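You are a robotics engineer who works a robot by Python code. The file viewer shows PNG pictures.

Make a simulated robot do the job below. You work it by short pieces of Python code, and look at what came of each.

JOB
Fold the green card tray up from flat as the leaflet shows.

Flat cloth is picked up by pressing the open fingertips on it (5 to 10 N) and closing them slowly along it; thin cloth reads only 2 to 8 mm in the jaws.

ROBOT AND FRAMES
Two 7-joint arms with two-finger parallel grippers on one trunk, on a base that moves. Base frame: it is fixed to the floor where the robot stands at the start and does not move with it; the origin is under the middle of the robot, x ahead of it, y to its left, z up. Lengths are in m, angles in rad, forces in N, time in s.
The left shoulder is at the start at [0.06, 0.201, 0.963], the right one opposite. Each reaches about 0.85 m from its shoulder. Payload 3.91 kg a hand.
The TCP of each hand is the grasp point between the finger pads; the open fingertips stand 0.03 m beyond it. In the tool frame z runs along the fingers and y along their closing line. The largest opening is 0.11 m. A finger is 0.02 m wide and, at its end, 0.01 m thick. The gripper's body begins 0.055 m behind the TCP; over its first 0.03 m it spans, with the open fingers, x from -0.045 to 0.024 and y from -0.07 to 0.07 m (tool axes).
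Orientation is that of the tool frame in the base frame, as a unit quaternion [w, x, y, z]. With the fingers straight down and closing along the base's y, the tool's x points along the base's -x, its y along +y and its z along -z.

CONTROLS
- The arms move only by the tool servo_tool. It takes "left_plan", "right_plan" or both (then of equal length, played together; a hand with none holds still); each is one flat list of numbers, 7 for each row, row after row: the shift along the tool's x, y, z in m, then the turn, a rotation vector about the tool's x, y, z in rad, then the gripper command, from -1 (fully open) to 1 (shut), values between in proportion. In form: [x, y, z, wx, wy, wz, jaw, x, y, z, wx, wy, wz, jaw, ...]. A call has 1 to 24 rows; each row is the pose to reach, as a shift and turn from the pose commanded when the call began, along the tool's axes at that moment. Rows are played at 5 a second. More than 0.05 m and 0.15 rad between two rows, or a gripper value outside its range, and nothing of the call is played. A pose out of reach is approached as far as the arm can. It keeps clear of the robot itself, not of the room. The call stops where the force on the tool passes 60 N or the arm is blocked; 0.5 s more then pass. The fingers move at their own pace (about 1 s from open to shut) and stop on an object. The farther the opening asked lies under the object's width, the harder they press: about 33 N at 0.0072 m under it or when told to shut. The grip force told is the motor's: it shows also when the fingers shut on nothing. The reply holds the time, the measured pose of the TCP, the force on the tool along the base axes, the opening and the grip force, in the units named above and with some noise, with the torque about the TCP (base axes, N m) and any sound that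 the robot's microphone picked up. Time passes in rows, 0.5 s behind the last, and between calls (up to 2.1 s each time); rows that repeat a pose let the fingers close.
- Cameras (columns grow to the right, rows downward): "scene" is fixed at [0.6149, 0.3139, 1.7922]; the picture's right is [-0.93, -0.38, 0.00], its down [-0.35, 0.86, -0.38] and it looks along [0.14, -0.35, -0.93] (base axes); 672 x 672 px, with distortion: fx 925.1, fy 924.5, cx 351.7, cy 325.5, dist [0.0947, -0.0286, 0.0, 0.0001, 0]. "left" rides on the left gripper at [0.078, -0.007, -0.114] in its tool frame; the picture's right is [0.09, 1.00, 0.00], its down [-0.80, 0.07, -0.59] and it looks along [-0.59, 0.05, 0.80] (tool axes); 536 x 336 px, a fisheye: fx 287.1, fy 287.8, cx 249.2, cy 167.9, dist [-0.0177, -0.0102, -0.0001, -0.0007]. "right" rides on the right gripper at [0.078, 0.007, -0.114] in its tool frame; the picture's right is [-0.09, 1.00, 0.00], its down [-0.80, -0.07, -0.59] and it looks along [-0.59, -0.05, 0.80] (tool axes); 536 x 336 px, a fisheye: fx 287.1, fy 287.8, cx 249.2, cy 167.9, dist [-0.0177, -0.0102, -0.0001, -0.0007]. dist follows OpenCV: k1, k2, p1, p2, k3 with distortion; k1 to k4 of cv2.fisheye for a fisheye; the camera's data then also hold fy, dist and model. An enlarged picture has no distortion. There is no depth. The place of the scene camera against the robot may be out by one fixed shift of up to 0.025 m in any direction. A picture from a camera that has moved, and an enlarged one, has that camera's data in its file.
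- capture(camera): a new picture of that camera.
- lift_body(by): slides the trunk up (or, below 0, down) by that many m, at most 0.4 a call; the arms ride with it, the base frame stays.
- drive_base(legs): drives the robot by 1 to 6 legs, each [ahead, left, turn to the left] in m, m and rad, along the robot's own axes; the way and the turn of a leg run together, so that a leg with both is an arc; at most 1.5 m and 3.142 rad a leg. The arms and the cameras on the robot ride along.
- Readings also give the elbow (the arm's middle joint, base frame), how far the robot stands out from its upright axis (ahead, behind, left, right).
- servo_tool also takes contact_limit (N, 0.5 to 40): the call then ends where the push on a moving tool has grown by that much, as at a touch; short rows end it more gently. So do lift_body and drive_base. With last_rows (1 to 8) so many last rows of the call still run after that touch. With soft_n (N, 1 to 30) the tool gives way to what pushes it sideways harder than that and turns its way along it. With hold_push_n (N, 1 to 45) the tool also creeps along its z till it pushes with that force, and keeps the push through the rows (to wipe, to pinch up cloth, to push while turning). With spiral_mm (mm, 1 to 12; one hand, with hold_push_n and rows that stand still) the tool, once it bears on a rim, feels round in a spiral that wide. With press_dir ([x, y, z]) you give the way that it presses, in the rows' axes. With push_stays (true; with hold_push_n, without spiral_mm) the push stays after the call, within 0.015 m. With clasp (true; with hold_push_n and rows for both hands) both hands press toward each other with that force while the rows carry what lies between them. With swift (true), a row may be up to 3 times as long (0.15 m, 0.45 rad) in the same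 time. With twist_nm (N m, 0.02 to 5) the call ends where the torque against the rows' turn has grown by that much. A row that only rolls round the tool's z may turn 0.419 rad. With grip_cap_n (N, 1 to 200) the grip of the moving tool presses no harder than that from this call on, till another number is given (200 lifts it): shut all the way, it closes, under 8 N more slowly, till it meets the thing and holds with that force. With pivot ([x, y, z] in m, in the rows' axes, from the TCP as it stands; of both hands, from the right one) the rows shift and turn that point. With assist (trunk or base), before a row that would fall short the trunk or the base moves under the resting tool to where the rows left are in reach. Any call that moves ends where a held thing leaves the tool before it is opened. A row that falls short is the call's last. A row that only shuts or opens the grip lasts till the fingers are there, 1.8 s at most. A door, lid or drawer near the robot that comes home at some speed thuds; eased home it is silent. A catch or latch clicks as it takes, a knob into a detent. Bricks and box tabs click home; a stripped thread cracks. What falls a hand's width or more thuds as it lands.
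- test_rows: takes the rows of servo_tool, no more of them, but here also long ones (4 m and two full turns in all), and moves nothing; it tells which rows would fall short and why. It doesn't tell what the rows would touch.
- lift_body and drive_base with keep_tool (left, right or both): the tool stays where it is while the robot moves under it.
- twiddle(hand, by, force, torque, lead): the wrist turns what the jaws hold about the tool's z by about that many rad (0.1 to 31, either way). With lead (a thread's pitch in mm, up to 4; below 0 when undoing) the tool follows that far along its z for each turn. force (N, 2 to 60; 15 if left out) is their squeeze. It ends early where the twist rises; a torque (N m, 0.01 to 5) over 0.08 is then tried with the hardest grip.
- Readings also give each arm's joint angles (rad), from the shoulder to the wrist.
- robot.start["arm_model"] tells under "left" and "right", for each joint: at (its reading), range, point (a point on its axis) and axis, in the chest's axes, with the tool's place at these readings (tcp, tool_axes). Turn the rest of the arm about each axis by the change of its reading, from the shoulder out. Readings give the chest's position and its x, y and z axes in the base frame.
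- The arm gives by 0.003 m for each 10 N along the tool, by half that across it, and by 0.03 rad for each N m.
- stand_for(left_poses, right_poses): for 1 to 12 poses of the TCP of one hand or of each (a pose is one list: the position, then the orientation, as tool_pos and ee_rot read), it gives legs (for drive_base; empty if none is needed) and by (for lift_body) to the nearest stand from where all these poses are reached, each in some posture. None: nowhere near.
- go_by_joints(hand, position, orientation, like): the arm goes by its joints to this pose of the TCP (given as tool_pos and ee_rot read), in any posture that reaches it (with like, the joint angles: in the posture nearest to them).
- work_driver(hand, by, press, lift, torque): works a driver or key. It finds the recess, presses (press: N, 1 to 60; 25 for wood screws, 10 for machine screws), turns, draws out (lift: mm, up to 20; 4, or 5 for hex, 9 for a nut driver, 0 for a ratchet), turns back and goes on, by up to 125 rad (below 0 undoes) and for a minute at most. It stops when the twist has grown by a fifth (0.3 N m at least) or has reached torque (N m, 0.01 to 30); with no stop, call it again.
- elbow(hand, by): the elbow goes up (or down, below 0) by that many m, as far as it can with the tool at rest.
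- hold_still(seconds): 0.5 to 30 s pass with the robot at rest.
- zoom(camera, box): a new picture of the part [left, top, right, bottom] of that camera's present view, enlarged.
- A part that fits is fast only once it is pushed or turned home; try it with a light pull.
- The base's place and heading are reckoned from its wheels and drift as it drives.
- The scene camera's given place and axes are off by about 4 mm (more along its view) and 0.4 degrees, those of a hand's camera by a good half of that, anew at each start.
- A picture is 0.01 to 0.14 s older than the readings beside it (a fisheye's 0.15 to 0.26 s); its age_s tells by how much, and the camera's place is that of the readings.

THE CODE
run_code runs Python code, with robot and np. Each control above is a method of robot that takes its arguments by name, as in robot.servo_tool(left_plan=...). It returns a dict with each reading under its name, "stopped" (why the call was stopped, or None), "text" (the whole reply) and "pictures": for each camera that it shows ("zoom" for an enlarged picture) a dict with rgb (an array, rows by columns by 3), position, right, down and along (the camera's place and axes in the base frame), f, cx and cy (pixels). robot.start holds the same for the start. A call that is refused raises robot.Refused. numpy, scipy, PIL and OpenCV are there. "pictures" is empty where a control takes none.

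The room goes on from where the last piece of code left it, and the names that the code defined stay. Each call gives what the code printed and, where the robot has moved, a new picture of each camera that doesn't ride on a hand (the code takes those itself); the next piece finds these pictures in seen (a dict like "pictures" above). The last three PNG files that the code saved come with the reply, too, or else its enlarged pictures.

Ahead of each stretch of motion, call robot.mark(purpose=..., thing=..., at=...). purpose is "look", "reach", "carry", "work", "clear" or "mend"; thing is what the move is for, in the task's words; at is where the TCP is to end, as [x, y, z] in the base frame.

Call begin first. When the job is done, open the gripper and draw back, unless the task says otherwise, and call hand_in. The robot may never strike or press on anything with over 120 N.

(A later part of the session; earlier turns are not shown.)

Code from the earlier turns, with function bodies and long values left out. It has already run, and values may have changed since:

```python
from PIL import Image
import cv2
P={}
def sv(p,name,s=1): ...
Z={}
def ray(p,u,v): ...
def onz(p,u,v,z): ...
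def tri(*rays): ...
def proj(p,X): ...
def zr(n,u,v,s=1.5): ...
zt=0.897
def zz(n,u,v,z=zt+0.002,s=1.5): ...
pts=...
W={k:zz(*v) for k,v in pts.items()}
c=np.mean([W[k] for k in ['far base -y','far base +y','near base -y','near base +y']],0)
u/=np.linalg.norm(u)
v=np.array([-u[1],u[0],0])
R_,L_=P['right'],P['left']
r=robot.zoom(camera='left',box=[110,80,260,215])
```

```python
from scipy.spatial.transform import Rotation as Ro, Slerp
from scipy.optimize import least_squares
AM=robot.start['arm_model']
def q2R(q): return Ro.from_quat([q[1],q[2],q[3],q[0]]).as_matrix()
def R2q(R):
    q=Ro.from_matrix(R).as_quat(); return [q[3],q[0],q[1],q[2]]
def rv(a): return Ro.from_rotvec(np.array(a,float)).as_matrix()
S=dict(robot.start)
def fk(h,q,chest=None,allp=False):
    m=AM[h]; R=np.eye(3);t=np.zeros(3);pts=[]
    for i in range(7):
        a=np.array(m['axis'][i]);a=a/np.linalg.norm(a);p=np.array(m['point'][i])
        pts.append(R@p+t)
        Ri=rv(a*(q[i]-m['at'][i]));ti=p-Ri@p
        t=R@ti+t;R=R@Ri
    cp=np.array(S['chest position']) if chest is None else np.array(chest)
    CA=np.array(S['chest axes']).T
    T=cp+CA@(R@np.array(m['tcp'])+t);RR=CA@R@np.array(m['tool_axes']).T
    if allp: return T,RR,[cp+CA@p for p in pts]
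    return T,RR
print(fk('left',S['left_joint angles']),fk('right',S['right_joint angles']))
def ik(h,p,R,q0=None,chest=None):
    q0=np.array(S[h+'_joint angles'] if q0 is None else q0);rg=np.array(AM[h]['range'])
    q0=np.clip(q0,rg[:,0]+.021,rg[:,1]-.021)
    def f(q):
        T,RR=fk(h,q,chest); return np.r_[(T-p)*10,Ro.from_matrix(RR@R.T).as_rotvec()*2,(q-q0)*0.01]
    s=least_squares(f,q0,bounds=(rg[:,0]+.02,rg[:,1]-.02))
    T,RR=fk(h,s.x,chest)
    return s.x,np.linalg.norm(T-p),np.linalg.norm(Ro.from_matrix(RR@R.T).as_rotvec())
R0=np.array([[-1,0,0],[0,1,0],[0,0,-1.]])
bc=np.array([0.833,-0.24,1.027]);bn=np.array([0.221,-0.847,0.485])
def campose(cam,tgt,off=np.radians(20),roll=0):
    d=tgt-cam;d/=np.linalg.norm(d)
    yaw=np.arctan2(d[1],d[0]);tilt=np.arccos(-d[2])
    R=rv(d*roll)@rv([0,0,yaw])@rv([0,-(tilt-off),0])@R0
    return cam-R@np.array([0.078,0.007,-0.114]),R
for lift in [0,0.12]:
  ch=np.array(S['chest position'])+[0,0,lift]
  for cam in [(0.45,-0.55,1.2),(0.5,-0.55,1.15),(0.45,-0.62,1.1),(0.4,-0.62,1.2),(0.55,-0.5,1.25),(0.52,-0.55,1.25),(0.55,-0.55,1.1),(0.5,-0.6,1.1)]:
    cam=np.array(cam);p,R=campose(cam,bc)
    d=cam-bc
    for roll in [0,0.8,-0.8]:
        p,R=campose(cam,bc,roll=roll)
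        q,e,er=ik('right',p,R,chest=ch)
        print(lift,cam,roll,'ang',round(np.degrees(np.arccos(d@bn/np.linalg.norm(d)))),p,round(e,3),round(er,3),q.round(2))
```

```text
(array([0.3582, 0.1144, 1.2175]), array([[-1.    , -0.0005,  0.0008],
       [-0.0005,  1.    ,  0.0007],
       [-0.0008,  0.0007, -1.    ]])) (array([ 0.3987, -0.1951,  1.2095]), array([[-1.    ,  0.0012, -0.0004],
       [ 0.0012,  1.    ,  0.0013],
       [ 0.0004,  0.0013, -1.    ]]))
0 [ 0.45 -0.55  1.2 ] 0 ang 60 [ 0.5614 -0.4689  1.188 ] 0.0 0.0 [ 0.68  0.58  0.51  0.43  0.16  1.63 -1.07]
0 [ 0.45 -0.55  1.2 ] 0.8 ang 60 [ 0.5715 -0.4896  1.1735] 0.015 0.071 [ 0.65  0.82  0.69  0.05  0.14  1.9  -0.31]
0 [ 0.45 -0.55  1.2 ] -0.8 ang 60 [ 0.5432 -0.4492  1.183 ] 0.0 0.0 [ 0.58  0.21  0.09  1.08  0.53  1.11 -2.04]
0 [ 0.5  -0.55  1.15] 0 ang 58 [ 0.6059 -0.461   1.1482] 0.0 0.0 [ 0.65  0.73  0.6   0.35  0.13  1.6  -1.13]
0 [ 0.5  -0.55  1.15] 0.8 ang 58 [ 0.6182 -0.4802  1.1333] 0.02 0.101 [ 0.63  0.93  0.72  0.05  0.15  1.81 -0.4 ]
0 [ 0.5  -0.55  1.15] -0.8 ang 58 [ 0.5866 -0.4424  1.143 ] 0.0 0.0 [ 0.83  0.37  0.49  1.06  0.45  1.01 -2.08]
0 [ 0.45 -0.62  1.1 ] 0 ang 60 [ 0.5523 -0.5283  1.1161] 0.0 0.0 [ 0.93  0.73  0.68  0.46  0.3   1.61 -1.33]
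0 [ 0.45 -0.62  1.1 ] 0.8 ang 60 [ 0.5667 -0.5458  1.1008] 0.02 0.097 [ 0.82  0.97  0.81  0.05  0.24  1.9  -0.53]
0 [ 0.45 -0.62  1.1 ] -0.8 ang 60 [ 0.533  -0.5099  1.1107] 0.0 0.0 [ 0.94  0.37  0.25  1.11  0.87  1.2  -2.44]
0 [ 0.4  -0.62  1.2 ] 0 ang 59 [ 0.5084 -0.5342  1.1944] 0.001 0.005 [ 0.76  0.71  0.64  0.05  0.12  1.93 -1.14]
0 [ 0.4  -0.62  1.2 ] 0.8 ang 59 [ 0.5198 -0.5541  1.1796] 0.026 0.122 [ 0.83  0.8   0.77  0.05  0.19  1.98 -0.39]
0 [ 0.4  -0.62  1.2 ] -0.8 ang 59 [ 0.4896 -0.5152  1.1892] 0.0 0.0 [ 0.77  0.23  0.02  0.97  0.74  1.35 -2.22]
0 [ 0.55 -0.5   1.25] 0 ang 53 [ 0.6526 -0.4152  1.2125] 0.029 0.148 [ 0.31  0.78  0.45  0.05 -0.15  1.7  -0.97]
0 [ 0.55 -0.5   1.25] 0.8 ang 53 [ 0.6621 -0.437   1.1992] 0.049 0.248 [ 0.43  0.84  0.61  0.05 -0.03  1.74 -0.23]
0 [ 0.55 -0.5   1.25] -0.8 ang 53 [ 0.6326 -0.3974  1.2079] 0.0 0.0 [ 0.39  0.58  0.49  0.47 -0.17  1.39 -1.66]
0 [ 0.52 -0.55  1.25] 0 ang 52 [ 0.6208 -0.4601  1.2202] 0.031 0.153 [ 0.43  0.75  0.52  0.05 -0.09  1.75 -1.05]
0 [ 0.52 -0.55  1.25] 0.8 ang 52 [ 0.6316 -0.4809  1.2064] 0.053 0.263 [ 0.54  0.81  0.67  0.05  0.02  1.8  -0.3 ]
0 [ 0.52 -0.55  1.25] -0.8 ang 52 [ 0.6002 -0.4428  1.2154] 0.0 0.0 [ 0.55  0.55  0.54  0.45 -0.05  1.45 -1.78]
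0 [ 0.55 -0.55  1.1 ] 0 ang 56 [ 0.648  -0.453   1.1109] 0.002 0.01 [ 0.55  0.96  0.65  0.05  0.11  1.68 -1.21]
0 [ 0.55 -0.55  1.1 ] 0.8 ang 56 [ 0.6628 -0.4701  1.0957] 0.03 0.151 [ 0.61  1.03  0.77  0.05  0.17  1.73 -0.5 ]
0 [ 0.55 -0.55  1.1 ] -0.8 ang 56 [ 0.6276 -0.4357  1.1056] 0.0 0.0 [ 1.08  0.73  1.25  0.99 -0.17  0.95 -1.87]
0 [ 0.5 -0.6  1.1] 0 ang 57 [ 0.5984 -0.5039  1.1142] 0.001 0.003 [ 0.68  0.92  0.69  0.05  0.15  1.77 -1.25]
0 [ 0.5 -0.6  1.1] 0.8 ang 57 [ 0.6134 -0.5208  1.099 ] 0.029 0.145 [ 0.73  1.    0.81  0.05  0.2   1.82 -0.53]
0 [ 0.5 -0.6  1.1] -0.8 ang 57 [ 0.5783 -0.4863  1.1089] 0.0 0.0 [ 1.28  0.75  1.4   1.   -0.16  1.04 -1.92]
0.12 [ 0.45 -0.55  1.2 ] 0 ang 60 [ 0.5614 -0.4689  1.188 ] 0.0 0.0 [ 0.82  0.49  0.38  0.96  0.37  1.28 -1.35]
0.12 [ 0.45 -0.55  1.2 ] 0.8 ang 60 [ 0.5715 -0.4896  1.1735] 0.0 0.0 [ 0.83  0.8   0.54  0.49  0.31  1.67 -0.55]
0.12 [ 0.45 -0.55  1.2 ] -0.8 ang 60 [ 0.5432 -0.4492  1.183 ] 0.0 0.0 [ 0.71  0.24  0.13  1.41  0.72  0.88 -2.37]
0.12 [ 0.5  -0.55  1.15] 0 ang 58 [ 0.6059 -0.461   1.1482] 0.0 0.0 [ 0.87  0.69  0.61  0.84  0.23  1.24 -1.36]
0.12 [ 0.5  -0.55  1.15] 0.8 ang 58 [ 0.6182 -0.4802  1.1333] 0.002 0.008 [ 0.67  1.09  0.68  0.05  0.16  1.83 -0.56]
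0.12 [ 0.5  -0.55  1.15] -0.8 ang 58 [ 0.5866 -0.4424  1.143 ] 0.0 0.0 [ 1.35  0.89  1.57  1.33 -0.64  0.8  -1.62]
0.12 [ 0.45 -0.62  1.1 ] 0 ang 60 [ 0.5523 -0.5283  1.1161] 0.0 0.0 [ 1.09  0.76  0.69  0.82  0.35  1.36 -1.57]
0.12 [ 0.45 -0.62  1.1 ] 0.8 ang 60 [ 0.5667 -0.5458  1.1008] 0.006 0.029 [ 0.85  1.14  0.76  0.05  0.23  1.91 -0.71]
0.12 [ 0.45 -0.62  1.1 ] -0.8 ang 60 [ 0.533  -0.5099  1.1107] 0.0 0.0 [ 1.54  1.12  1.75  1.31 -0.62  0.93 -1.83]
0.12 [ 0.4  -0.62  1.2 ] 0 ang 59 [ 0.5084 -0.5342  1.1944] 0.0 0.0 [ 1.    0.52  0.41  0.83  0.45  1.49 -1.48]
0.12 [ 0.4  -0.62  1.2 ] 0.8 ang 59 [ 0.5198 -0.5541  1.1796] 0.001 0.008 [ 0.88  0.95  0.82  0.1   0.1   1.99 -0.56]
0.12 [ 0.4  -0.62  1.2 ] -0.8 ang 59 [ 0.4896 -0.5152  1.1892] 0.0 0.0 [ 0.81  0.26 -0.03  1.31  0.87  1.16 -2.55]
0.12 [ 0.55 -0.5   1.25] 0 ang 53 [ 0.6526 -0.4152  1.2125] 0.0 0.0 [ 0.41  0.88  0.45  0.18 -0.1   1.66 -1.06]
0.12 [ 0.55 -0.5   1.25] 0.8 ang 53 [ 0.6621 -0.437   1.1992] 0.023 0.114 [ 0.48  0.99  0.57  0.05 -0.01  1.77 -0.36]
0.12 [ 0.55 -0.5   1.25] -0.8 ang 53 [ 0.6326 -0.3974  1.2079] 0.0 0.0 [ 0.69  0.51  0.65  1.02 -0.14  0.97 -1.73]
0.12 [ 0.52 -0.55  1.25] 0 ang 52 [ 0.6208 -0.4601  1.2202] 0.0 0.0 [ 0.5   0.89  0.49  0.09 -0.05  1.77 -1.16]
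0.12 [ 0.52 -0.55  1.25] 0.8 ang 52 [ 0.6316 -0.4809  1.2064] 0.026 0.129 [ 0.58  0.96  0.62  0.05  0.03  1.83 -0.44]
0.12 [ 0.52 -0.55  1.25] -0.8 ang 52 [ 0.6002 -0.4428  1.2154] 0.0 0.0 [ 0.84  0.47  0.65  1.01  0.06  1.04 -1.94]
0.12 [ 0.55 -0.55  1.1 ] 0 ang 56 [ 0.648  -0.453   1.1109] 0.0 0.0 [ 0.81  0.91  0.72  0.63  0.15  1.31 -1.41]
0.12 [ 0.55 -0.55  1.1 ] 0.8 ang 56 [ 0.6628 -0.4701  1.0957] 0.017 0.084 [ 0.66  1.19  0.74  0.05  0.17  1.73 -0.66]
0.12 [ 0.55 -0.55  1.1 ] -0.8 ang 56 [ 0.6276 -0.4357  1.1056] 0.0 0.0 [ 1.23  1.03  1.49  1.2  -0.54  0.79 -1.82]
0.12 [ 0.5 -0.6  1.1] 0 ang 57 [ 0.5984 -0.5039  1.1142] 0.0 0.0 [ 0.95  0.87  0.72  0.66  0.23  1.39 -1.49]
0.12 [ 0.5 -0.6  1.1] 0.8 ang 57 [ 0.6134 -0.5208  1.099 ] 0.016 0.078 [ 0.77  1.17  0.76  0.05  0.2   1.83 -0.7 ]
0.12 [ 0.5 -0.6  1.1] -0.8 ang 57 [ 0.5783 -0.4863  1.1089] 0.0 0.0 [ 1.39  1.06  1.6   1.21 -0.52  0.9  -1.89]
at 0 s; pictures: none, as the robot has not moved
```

```python
CMD={h:(np.array(S[h+'_tool_pos']),q2R(S[h+'_ee_rot'])) for h in ('left','right')}
JAW={'left':-1.0,'right':-1.0}
def w2j(w): return float(np.clip(1-2*w/0.11,-1,1))
def meas(h): return np.array(S[h+'_tool_pos']),q2R(S[h+'_ee_rot'])
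def upd(r):
    for k,v in r.items():
        if k not in('pictures',): S[k]=v
def show(r,hs=('left','right')):
    print('t',r['t'],'stopped:',r['stopped'])
    for h in hs:
        print(' ',h,r[h+'_tool_pos'],r[h+'_ee_rot'],'F',r[h+'_contact_force'],'T',r[h+'_wrist_torque'],'w',r[h+'_width'],'g',r[h+'_finger_force'],'q',np.round(r[h+'_joint angles'],2))
    ex=[l for l in r['text'].split('\n') if not any(l.startswith(k) for k in ('t:','left_','right_','trunk','robot x','stands','chest'))]
    if ex: print('  >>',' | '.join(ex))
def seg(a,b,n=None,dp=0.04,dr=0.12,ease=False):
    # a,b=(p,R,jaw) -> list of poses after a, up to b
    ang=np.linalg.norm(Ro.from_matrix(b[1]@a[1].T).as_rotvec())
    if n is None: n=max(1,int(np.ceil(max(np.linalg.norm(b[0]-a[0])/dp,ang/dr)-1e-9)))
    w=Ro.from_matrix(b[1]@a[1].T).as_rotvec()
    out=[]
    for i in range(1,n+1):
        s=i/n
        out.append((a[0]+(b[0]-a[0])*s,rv(w*s)@a[1],a[2]+(b[2]-a[2])*s))
    return out
def cur(h): return (CMD[h][0],CMD[h][1],JAW[h])
def path(h,wps,**k):
    out=[];a=cur(h)
    for w in wps:
        kk=dict(k); 
        if len(w)>3: kk.update(w[3])
        b=(np.array(w[0],float) if w[0] is not None else a[0],w[1] if w[1] is not None else a[1],w[2] if w[2] is not None else a[2])
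        out+=seg(a,b,**kk);a=b
    return out
def rows(h,poses):
    p0,Rr=CMD[h];o=[]
    for p,R,j in poses:
        o+=list(Rr.T@(p-p0))+list(Ro.from_matrix(Rr.T@R).as_rotvec())+[j]
    return [float(x) for x in o]
def play(left=None,right=None,quiet=False,**kw):
    pl={h:list(x) for h,x in (('left',left),('right',right)) if x}
    n=max(len(x) for x in pl.values())
    for h in pl: pl[h]+= [pl[h][-1]]*(n-len(pl[h]))
    nc=int(np.ceil(n/24));sz=int(np.ceil(n/nc))
    for i in range(0,n,sz):
        r=robot.servo_tool(**{h+'_plan':rows(h,x[i:i+sz]) for h,x in pl.items()},**kw);upd(r)
        for h,x in pl.items():
            e=x[i:i+sz][-1];JAW[h]=e[2]
            mp,mR=meas(h)
            if r['stopped'] or 'hold_push_n' in kw or 'soft_n' in kw: CMD[h]=(mp,mR)
            else:
                CMD[h]=(e[0],e[1])
                er=np.linalg.norm(mp-e[0]);ea=np.linalg.norm(Ro.from_matrix(mR@e[1].T).as_rotvec())
                if er>0.003 or ea>0.02: print('  !! off',h,(mp-e[0]),round(ea,3))
        if r['stopped']: break
    if not quiet: show(r,tuple(pl))
    return r
def test(left=None,right=None):
    pl={h:list(x) for h,x in (('left',left),('right',right)) if x}
    n=max(len(x) for x in pl.values())
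    for h in pl: pl[h]+= [pl[h][-1]]*(n-len(pl[h]))
    idx=sorted(set(np.linspace(0,n-1,min(n,24)).round().astype(int)))
    r=robot.test_rows(**{h+'_plan':rows(h,[x[i] for i in idx]) for h,x in pl.items()})
    print(r['text'] if len(r['text'])<900 else r['text'][-900:]);return r
def cap(c):
    return robot.capture(camera=c)['pictures'][c]
def zoom(c,b):
    return robot.zoom(camera=c,box=[int(x) for x in b])['pictures']['zoom']
p,R=campose(np.array([0.48,-0.56,1.18]),bc,roll=-0.3)
pa=path('right',[(p,R,-1)])
print(len(pa),p)
t=test(right=pa)
```

```text
11 [ 0.58   -0.4647  1.1723]
every row is in reach
at 0 s; pictures: scene
```

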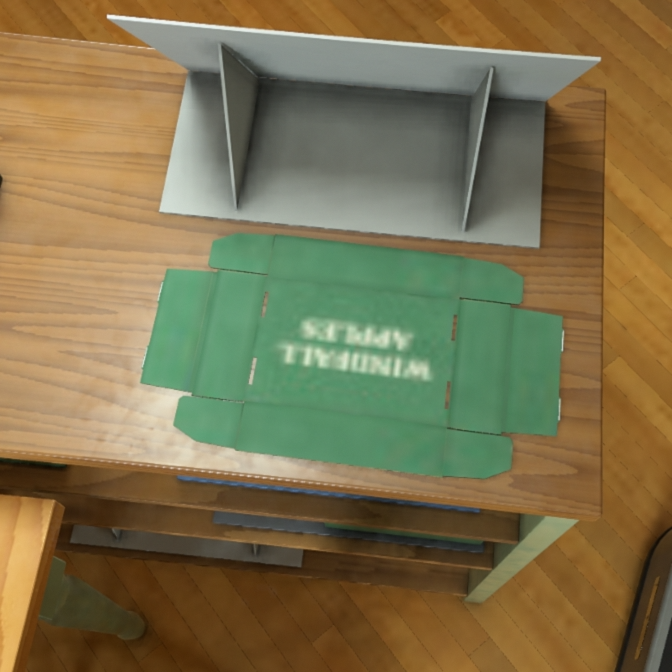

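```python
robot.mark(purpose='look',thing='leaflet',at=[float(x) for x in p])
r=play(right=pa)
pr=cap('right');sv(pr,'a.png',2)
```

```text
t 3.5 stopped: None
  right [0.5776, -0.4654, 1.1714] [0.444, -0.418, 0.791, 0.055] F [0.1, -0.4, 0.1] T [-0.04, 0.0, -0.04] w 0.11 g 0.1 q [ 0.56  0.49  0.09  0.63  0.5   1.46 -1.52]
  >> right joints allow a turn about the tool's z of: [4.538, -1.571]
at 3 s; pictures: scene, a.png
```

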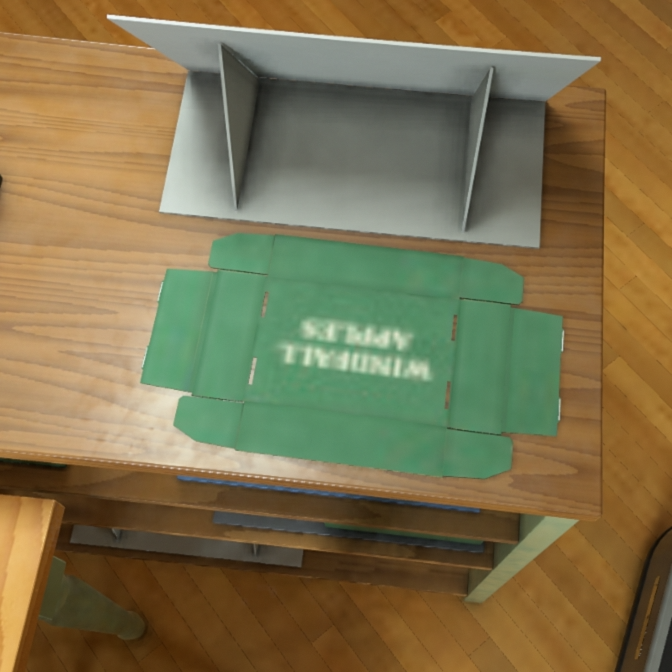

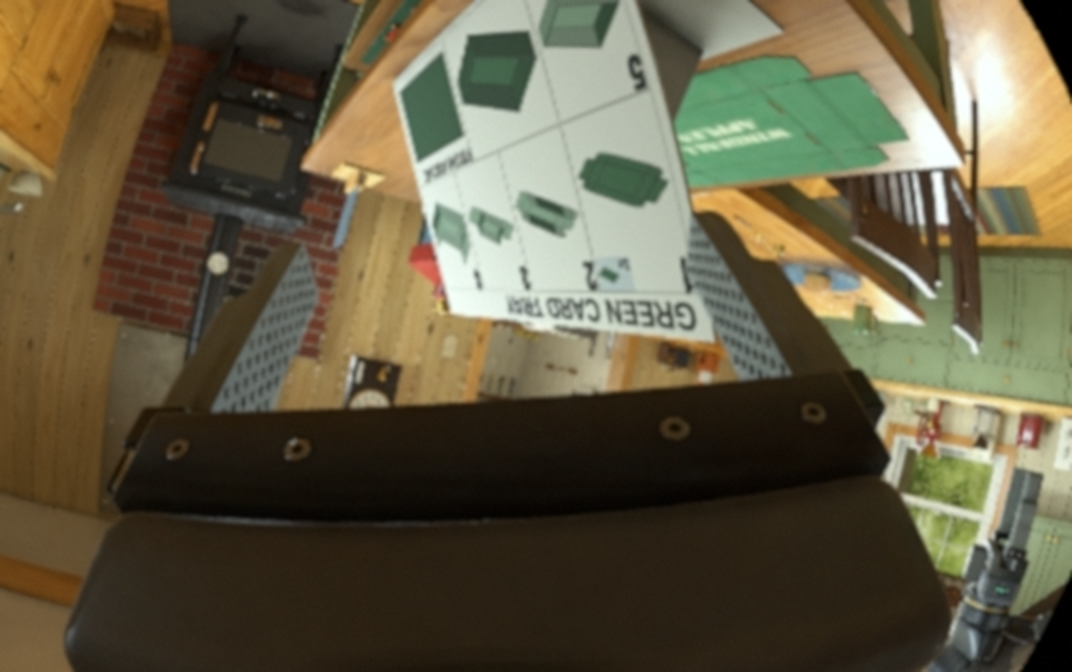

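```python
U=np.array([np.cos(np.radians(14.62)),np.sin(np.radians(14.62)),0]);V=np.array([-U[1],U[0],0]);ZV=np.array([0,0,1.])
t1=tri(ray(P['scene'],1200/2,117/2),ray(pr,712/2,341/2));t2=tri(ray(P['scene'],215/2,33/2),ray(pr,450/2,314/2));t3=tri(ray(P['scene'],376/2,143/2),ray(pr,392/2,88/2))
print(t1,t2,t3)
A_=t1[0];ex=(t2[0]-t1[0]);Wd=np.linalg.norm(ex);ex/=Wd;ey=t3[0]-t2[0];ey-=ex*(ey@ex);Hh=np.linalg.norm(ey);ey/=Hh;print(Wd,Hh)
zs=[]
for b in [[190,0,300,90],[250,0,360,90],[195,70,285,170],[260,70,365,175],[200,0,360,60]]:
    zs.append(zoom('right',b)); print(b,zs[-1]['f'],zs[-1]['cx'],zs[-1]['cy'],zs[-1]['rgb'].shape)
def rect(ps,O,ex,ey,w,h,res):
    xs,ys=np.meshgrid(np.arange(0,w,res),np.arange(0,h,res))
    X=O+xs.reshape(-1,1)*ex+ys.reshape(-1,1)*ey
    out=np.zeros(xs.shape+(3,),np.uint8)
    for p_ in ps:
        uv=proj(p_,X).astype(np.float32).reshape(xs.shape+(2,))
        H,Wi=p_['rgb'].shape[:2]
        im=cv2.remap(p_['rgb'],uv[...,0],uv[...,1],cv2.INTER_CUBIC)
        m=(uv[...,0]>1)&(uv[...,0]<Wi-2)&(uv[...,1]>1)&(uv[...,1]<H-2)
        out[m]=im[m]
    return out
im=rect(sorted(zs,key=lambda z:z['f']),A_-0.01*ex-0.01*ey,ex,ey,Wd+0.02,Hh+0.02,0.0003)
Image.fromarray(im).save('a.png')
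```

```text
(array([ 0.6195, -0.24  ,  1.1448]), [np.float64(0.0074362695664142425), np.float64(0.007436269566414193)]) (array([ 1.0202, -0.1199,  1.1479]), [np.float64(0.004885185005113204), np.float64(0.004885185005113279)]) (array([ 1.0572, -0.2552,  0.8982]), [np.float64(0.008393798535257523), np.float64(0.008393798535257325)])
0.4183784450077433 0.2863202448215369
[190, 0, 300, 90] 1205.2 289.1 844.2 (536, 536, 3)
[250, 0, 360, 90] 1142.8 -3.4 834.1 (536, 536, 3)
[195, 70, 285, 170] 1460.9 317.8 524.9 (536, 536, 3)
[260, 70, 365, 175] 1305.0 -49.5 497.7 (536, 536, 3)
[200, 0, 360, 60] 800.1 158.3 711.7 (536, 536, 3)
at 3 s; pictures: a.png
```

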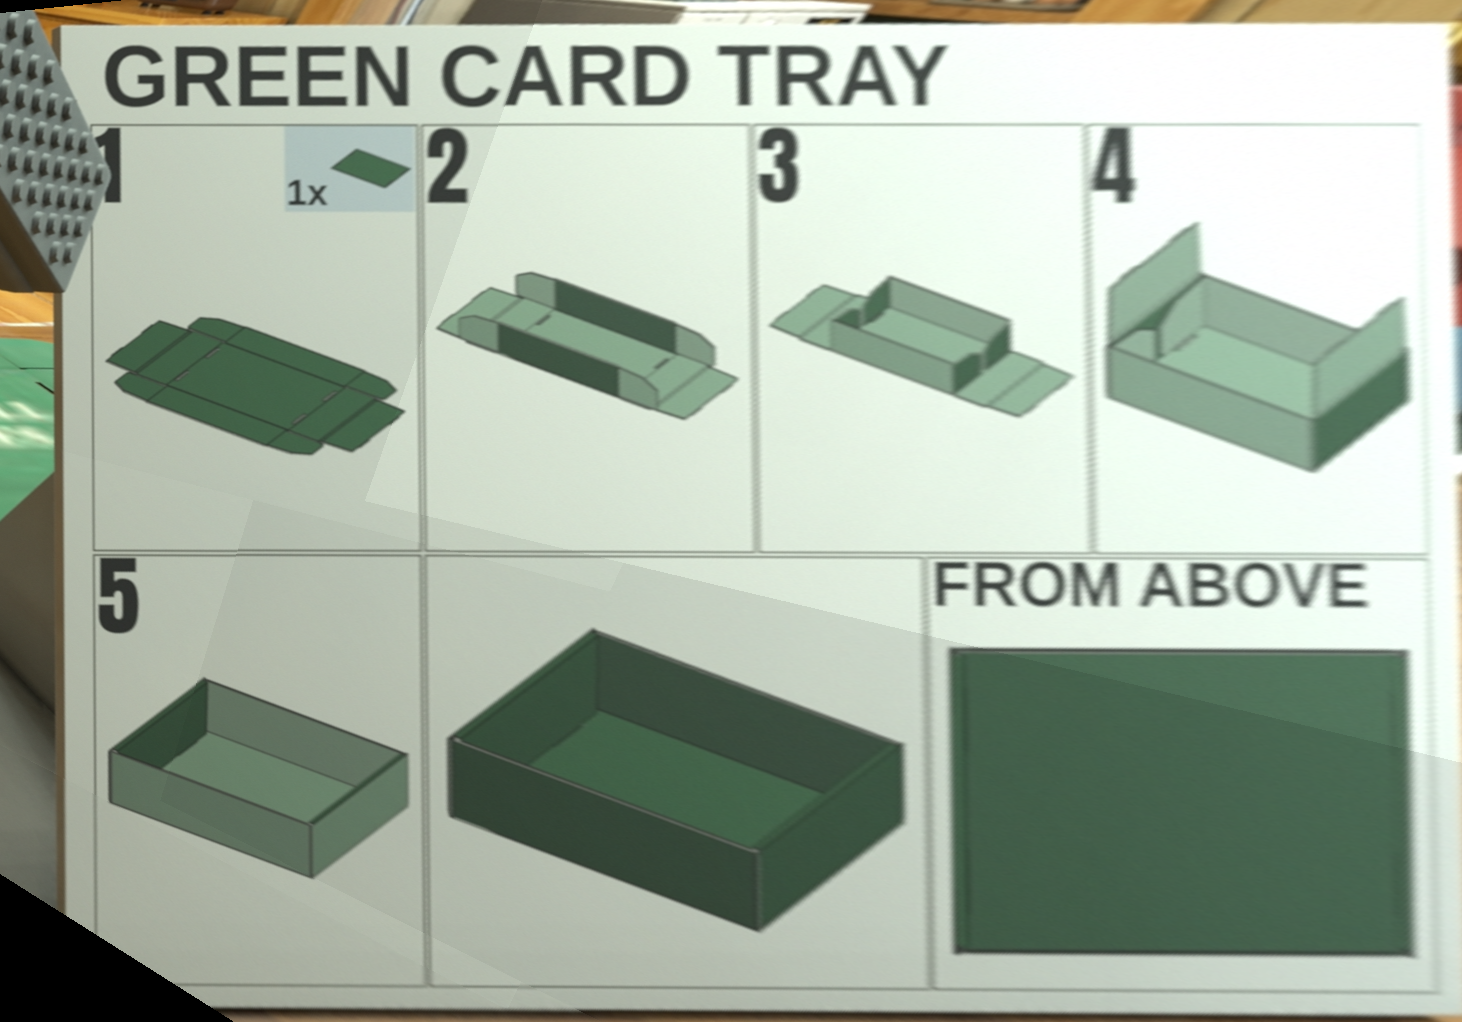

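```python
z1=zoom('right',[385,20,465,100]);sv(z1,'a.png',2)
z2=zoom('right',[335,15,415,95]);sv(z2,'b.png',2)
z3=zoom('scene',[420,380,540,500]);sv(z3,'c.png',1.5)
```

```text
at 3 s; pictures: a.png, b.png, c.png
```

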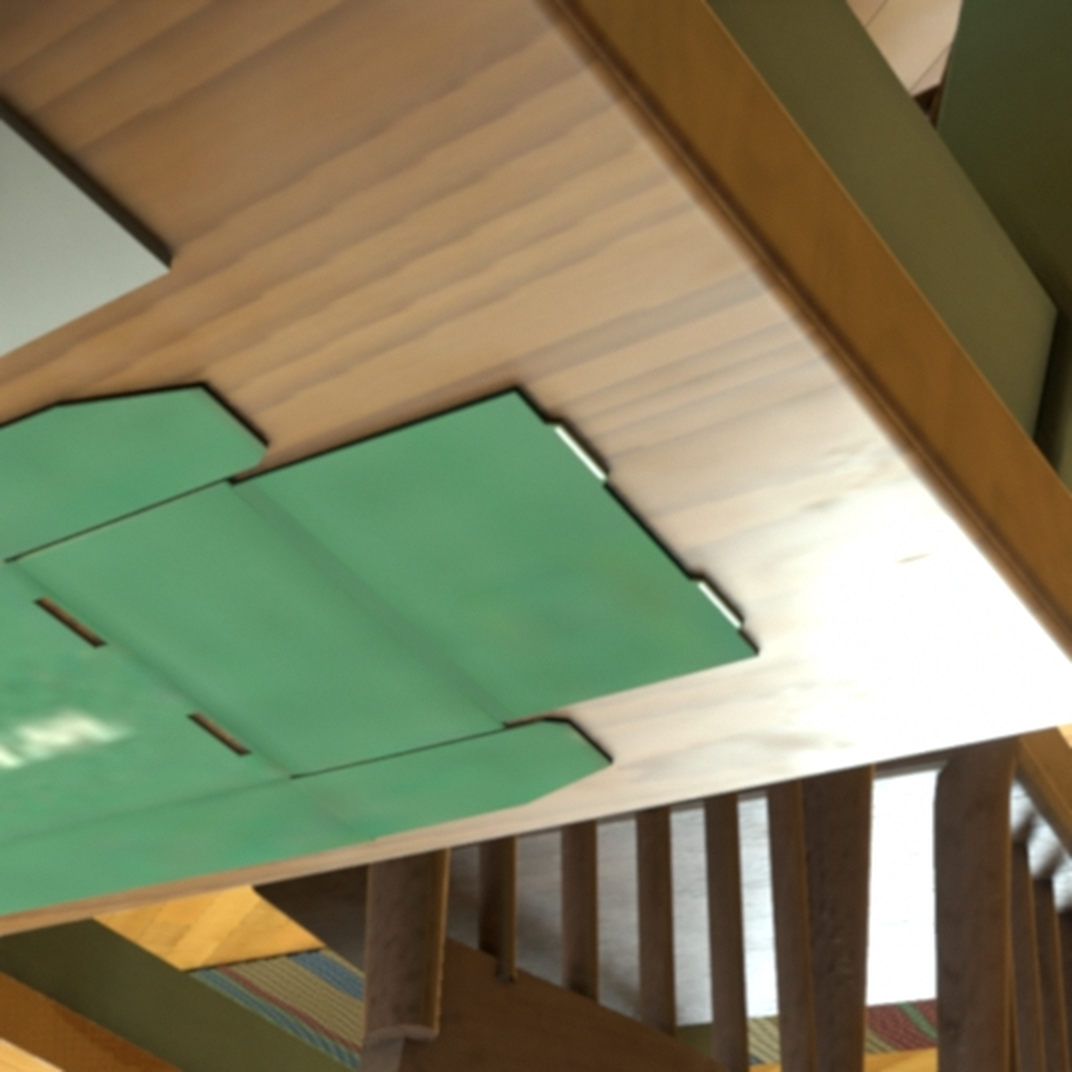

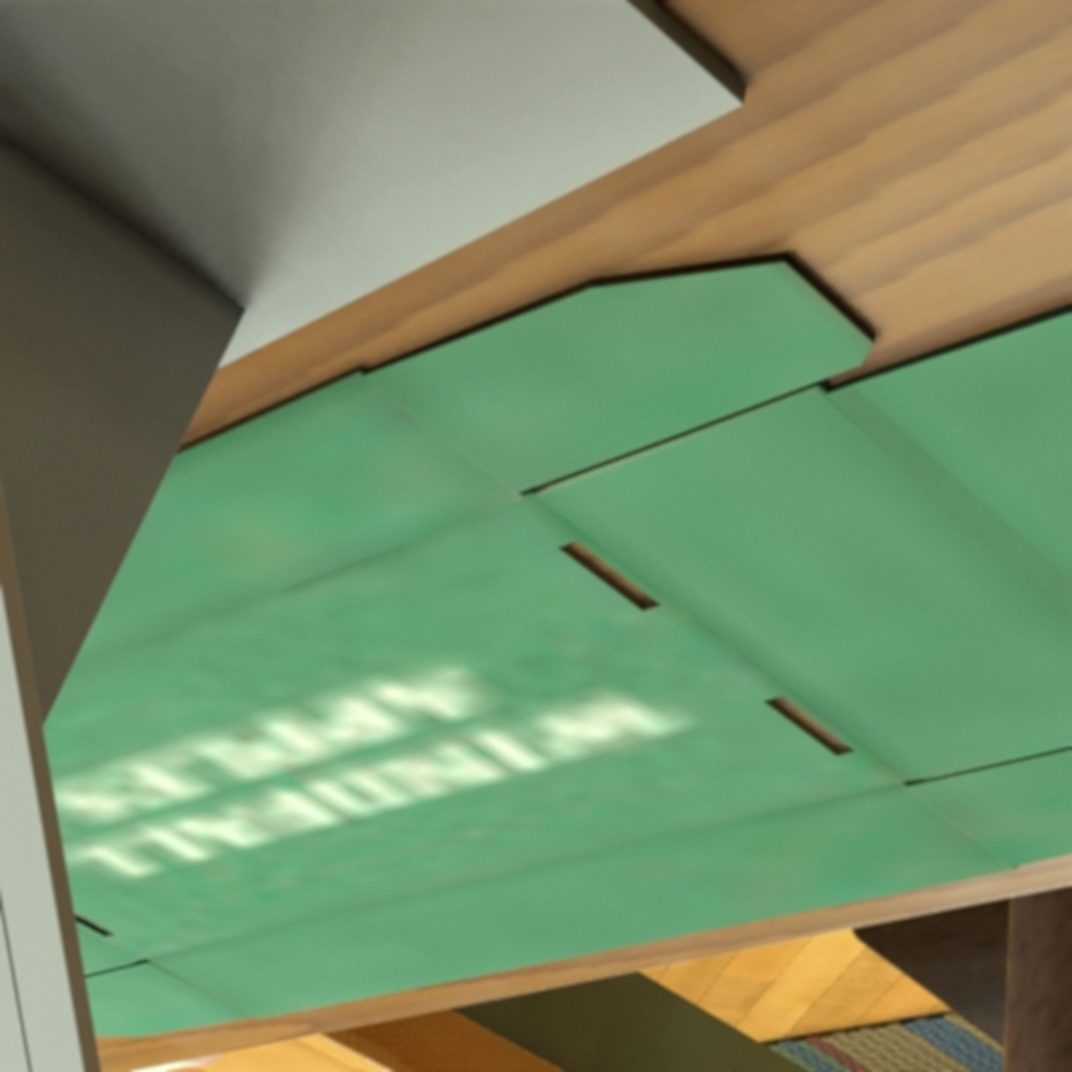

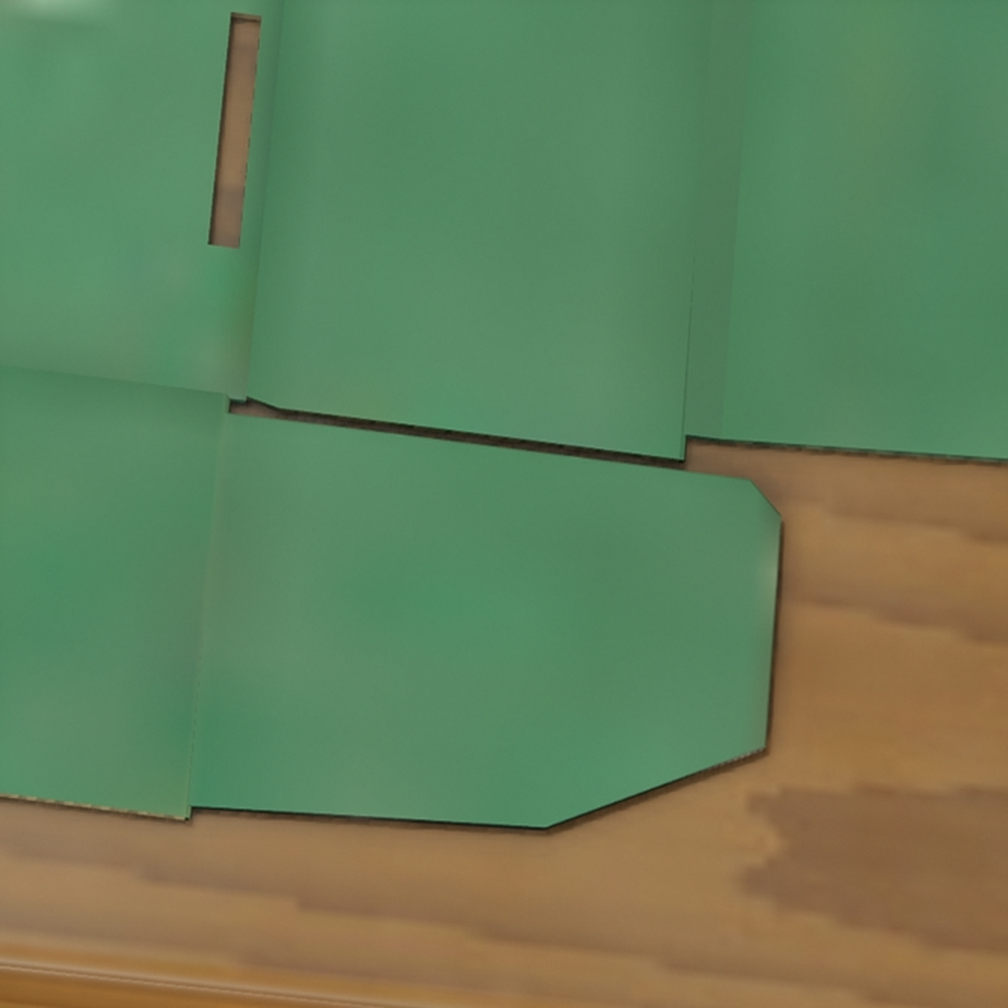

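```python
zl=zoom('left',[110,80,260,215])
def rr(p,u,v,s): return ray(p,(u+.5)/s-.5,(v+.5)/s-.5)
obs={
'flap-y':([rr(Z['c'],363,339,1.5),rr(z1,517,392,2)],rr(Z['b'],768,320,1.5)),
'flap+y':([rr(Z['c'],570,276,1.5),rr(z1,755,653,2),rr(zl,425,328,1.5)],rr(Z['b'],743,822,1.5)),
'slot1':([rr(Z['c'],437,457,1.5),rr(z2,609,576,2),rr(zl,274,594,1.5)],rr(Z['b'],316,368,1.5)),
'slot2':([rr(z2,809,726,2),rr(zl,444,570,1.5)],rr(Z['b'],288,653,1.5)),
'notch+y':([rr(z2,905,784,2),rr(zl,520,552,1.5)],rr(Z['b'],287,790,1.5)),
'stand':([rr(Z['c'],263,409,1.5),rr(z2,743,103,2)],rr(Z['b'],672,31,1.5)),
}
for k,(hs,sc) in obs.items():
    x,e=tri(*hs);o,d=sc;xs=o+d*(x[2]-o[2])/d[2]
    print(k,x,np.round(e,4),'scene at same z',xs,'diff',x-xs)
zc=zoom('left',[280,40,536,230]);
zc2=zoom('left',[320,130,420,215]);sv(zc2,'a.png',1.5)
zc3=zoom('left',[400,120,500,200]);sv(zc3,'b.png',1.5)
zc4=zoom('right',[410,70,510,190]);sv(zc4,'c.png',1.5)
```

```text
flap-y [ 0.5709 -0.1189  0.883 ] [0.0015 0.0015] scene at same z [ 0.5522 -0.1243  0.883 ] diff [ 0.0187  0.0054 -0.    ]
flap+y [0.5378 0.0078 0.882 ] [0.0008 0.0024 0.0016] scene at same z [0.5185 0.0032 0.882 ] diff [0.0194 0.0046 0.    ]
slot1 [ 0.672  -0.0632  0.8828] [0.0009 0.0024 0.0016] scene at same z [ 0.6538 -0.0687  0.8828] diff [0.0182 0.0054 0.    ]
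slot2 [0.6527 0.01   0.8834] [0.0021 0.0021] scene at same z [0.6345 0.005  0.8834] diff [0.0182 0.0049 0.    ]
notch+y [0.6407 0.0419 0.8835] [0.0025 0.0025] scene at same z [0.6229 0.0377 0.8835] diff [0.0178 0.0042 0.    ]
stand [ 0.6191 -0.1868  0.884 ] [0.0015 0.0015] scene at same z [ 0.5999 -0.1928  0.884 ] diff [0.0192 0.0059 0.    ]
at 3 s; pictures: a.png, b.png, c.png
```

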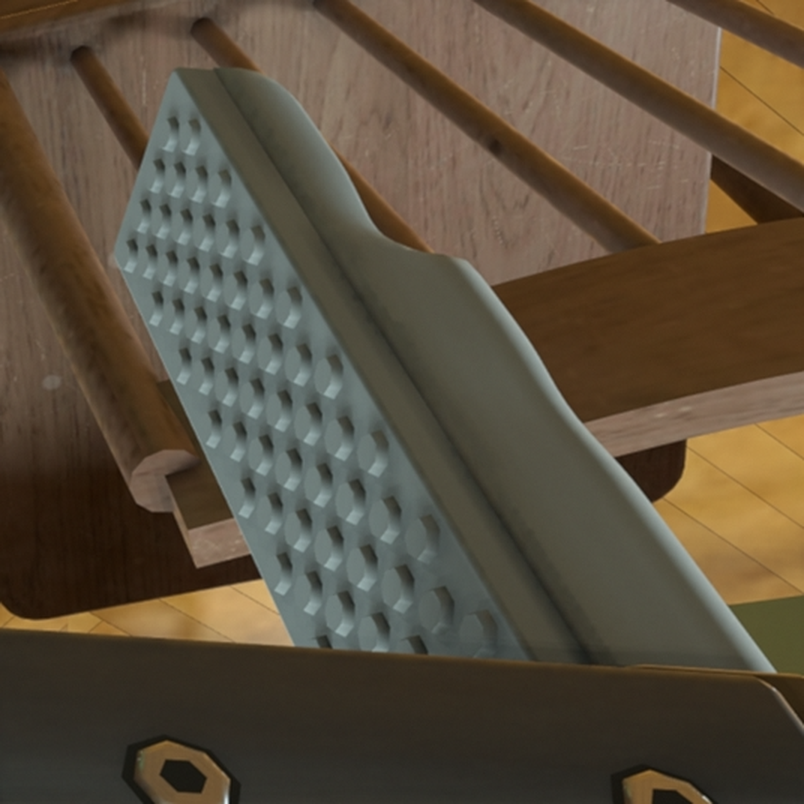

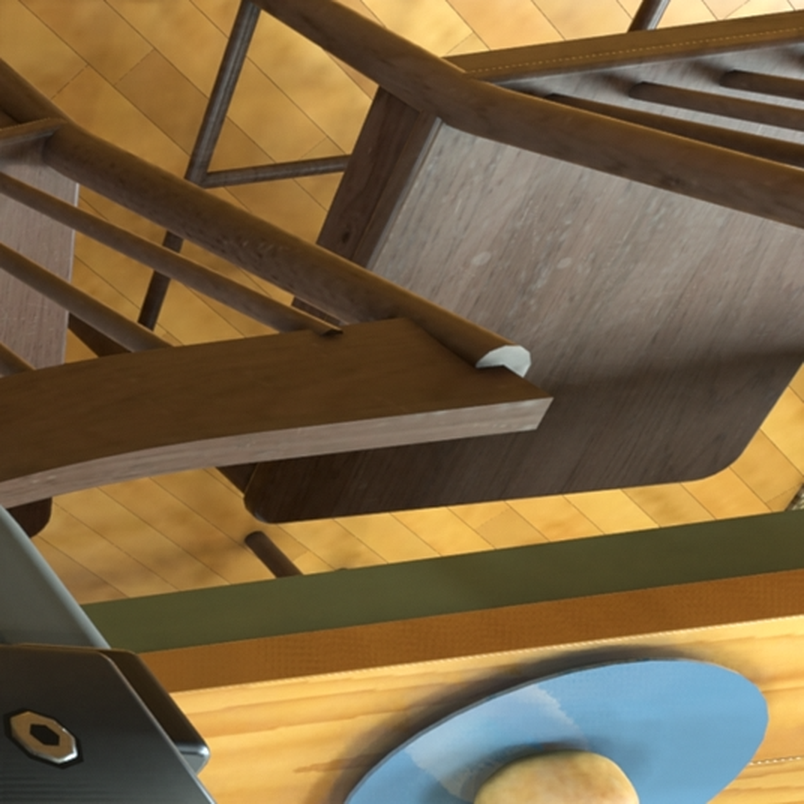

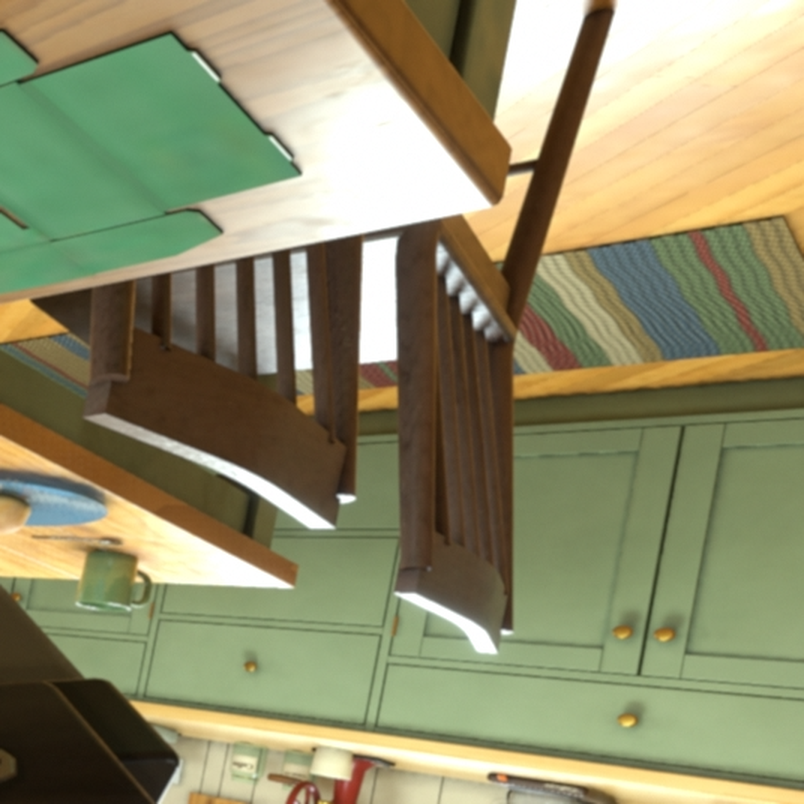

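```python
print('chair',tri(rr(zc2,195,565,1.5),rr(zc4,87,415,1.5)),tri(rr(zc3,552,398,1.5),rr(zc4,335,527,1.5)))
HP={k:tri(*hs)[0] for k,(hs,sc) in obs.items()}
def f(d): return np.concatenate([np.cross(HP[k]-(obs[k][1][0]+d),obs[k][1][1]) for k in HP])
s=least_squares(f,np.zeros(3));print(s.x,np.abs(s.fun).max())
SOFF=s.x.copy()
def sc(p):
    p=dict(p);p['position']=np.array([0.6149,0.3139,1.7922])+SOFF;return p
def szoom(b): return sc(zoom('scene',b))
ZC=0.883
def zz(n,u,v,z=ZC,s=1.5): return onz(sc(Z[n]),(u+.5)/s-.5,(v+.5)/s-.5,z)
W={k:zz(*v) for k,v in pts.items()}
c=np.mean([W[k] for k in ['far base -y','far base +y','near base -y','near base +y']],0)
u=(W['far base -y']+W['far base +y']-W['near base -y']-W['near base +y']);u/=np.linalg.norm(u);v=np.array([-u[1],u[0],0])
print(c,np.degrees(np.arctan2(u[1],u[0])))
for k,x in W.items(): print(k,np.round([(x-c)@u*1000,(x-c)@v*1000],1),end='; ')
ps=sc(cap('scene'))
# top-down map
def topmap(ps,x0,x1,y0,y1,z,res=0.0005,grid=0.05):
    im=rect(ps,np.array([x1,y1,z]),np.array([0,-1.,0]),np.array([-1.,0,0]),y1-y0,x1-x0,res).copy()
    if grid:
      for x in np.arange(np.ceil(x0/grid)*grid,x1,grid):
        r_=int(round((x1-x)/res));cv2.line(im,(0,r_),(12,r_),(255,0,0),1);cv2.putText(im,'%.2f'%x,(14,r_+4),0,0.4,(255,0,0),1)
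        for y in np.arange(np.ceil(y0/grid)*grid,y1,grid): cv2.circle(im,(int(round((y1-y)/res)),r_),1,(255,0,0),-1)
      for y in np.arange(np.ceil(y0/grid)*grid,y1,grid):
        c_=int(round((y1-y)/res));cv2.line(im,(c_,0),(c_,12),(255,0,0),1);cv2.putText(im,'%.2f'%y,(c_-16,24),0,0.4,(255,0,0),1)
    return im
za=szoom([440,330,640,530]);zb=szoom([440,60,640,330]);zd=szoom([0,400,200,520])
Image.fromarray(topmap([ps,zb,za,zd],0.4,1.05,-0.45,0.3,0.8815,0.0006)).save('a.png')
sv(za,'b.png',1.5)
```

```text
chair (array([0.6766, 0.361 , 0.8809]), [np.float64(0.0017609046850624096), np.float64(0.0017609046850623016)]) (array([0.5356, 0.7001, 0.8823]), [np.float64(0.002766464950216936), np.float64(0.0027664649502171855)])
[ 0.0185  0.0024 -0.0066] 0.0005566378446462943
[ 0.7598 -0.0013  0.883 ] 14.620626795318344
far base -y [103.4 -71.7]; far base +y [104.3  71.7]; near base -y [-104.   -71.8]; near base +y [-103.7   71.8]; far wall top -y [ 103.7 -122.3]; near wall top -y [-103.1 -122.4]; far wall top +y [104.  120.5]; near wall top +y [-103.5  121.5]; far ear -y a [ 145.3 -117.9]; far ear -y b [ 170.2 -104.8]; far ear -y c [169.6 -76. ]; far ear -y d [165.9 -72.8]; far ear +y a [144.9 118.1]; far ear +y b [170.  105.3]; far ear +y c [170.4  77.2]; far ear +y d [166.2  73.3]; near ear -y a [-144.7 -118.7]; near ear -y b [-169.2 -105.6]; near ear -y c [-169.8  -77.2]; near ear -y d [-166.   -73.4]; near ear +y a [-145.   117.7]; near ear +y b [-169.8  105.2]; near ear +y c [-169.5   76.9]; near ear +y d [-165.9   72.7]; far end top -y [158.2 -70.9]; far end top +y [157.9  71.7]; far inner start -y [162.6 -68.1]; far inner start +y [162.8  68.2]; far inner end -y [212.5 -65.1]; far inner end +y [212.7  65.3]; near end top -y [-157.5  -72. ]; near end top +y [-157.9   71.3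]; near inner start -y [-161.7  -68.4]; near inner start +y [-162.    68.2]; near inner end -y [-212.2  -66. ]; near inner end +y [-212.5   65.2]; near slot1 a [-98.9 -52.5]; near slot1 b [-102.4  -52.7]; near slot1 c [-99.1 -23.1]; near slot2 a [-99.1  22.7]; near slot2 c [-99.   52.3]; near tab1 a [-214.   -49.8]; near tab1 b [-214.1  -26.7];
at 3 s; pictures: a.png, b.png
```

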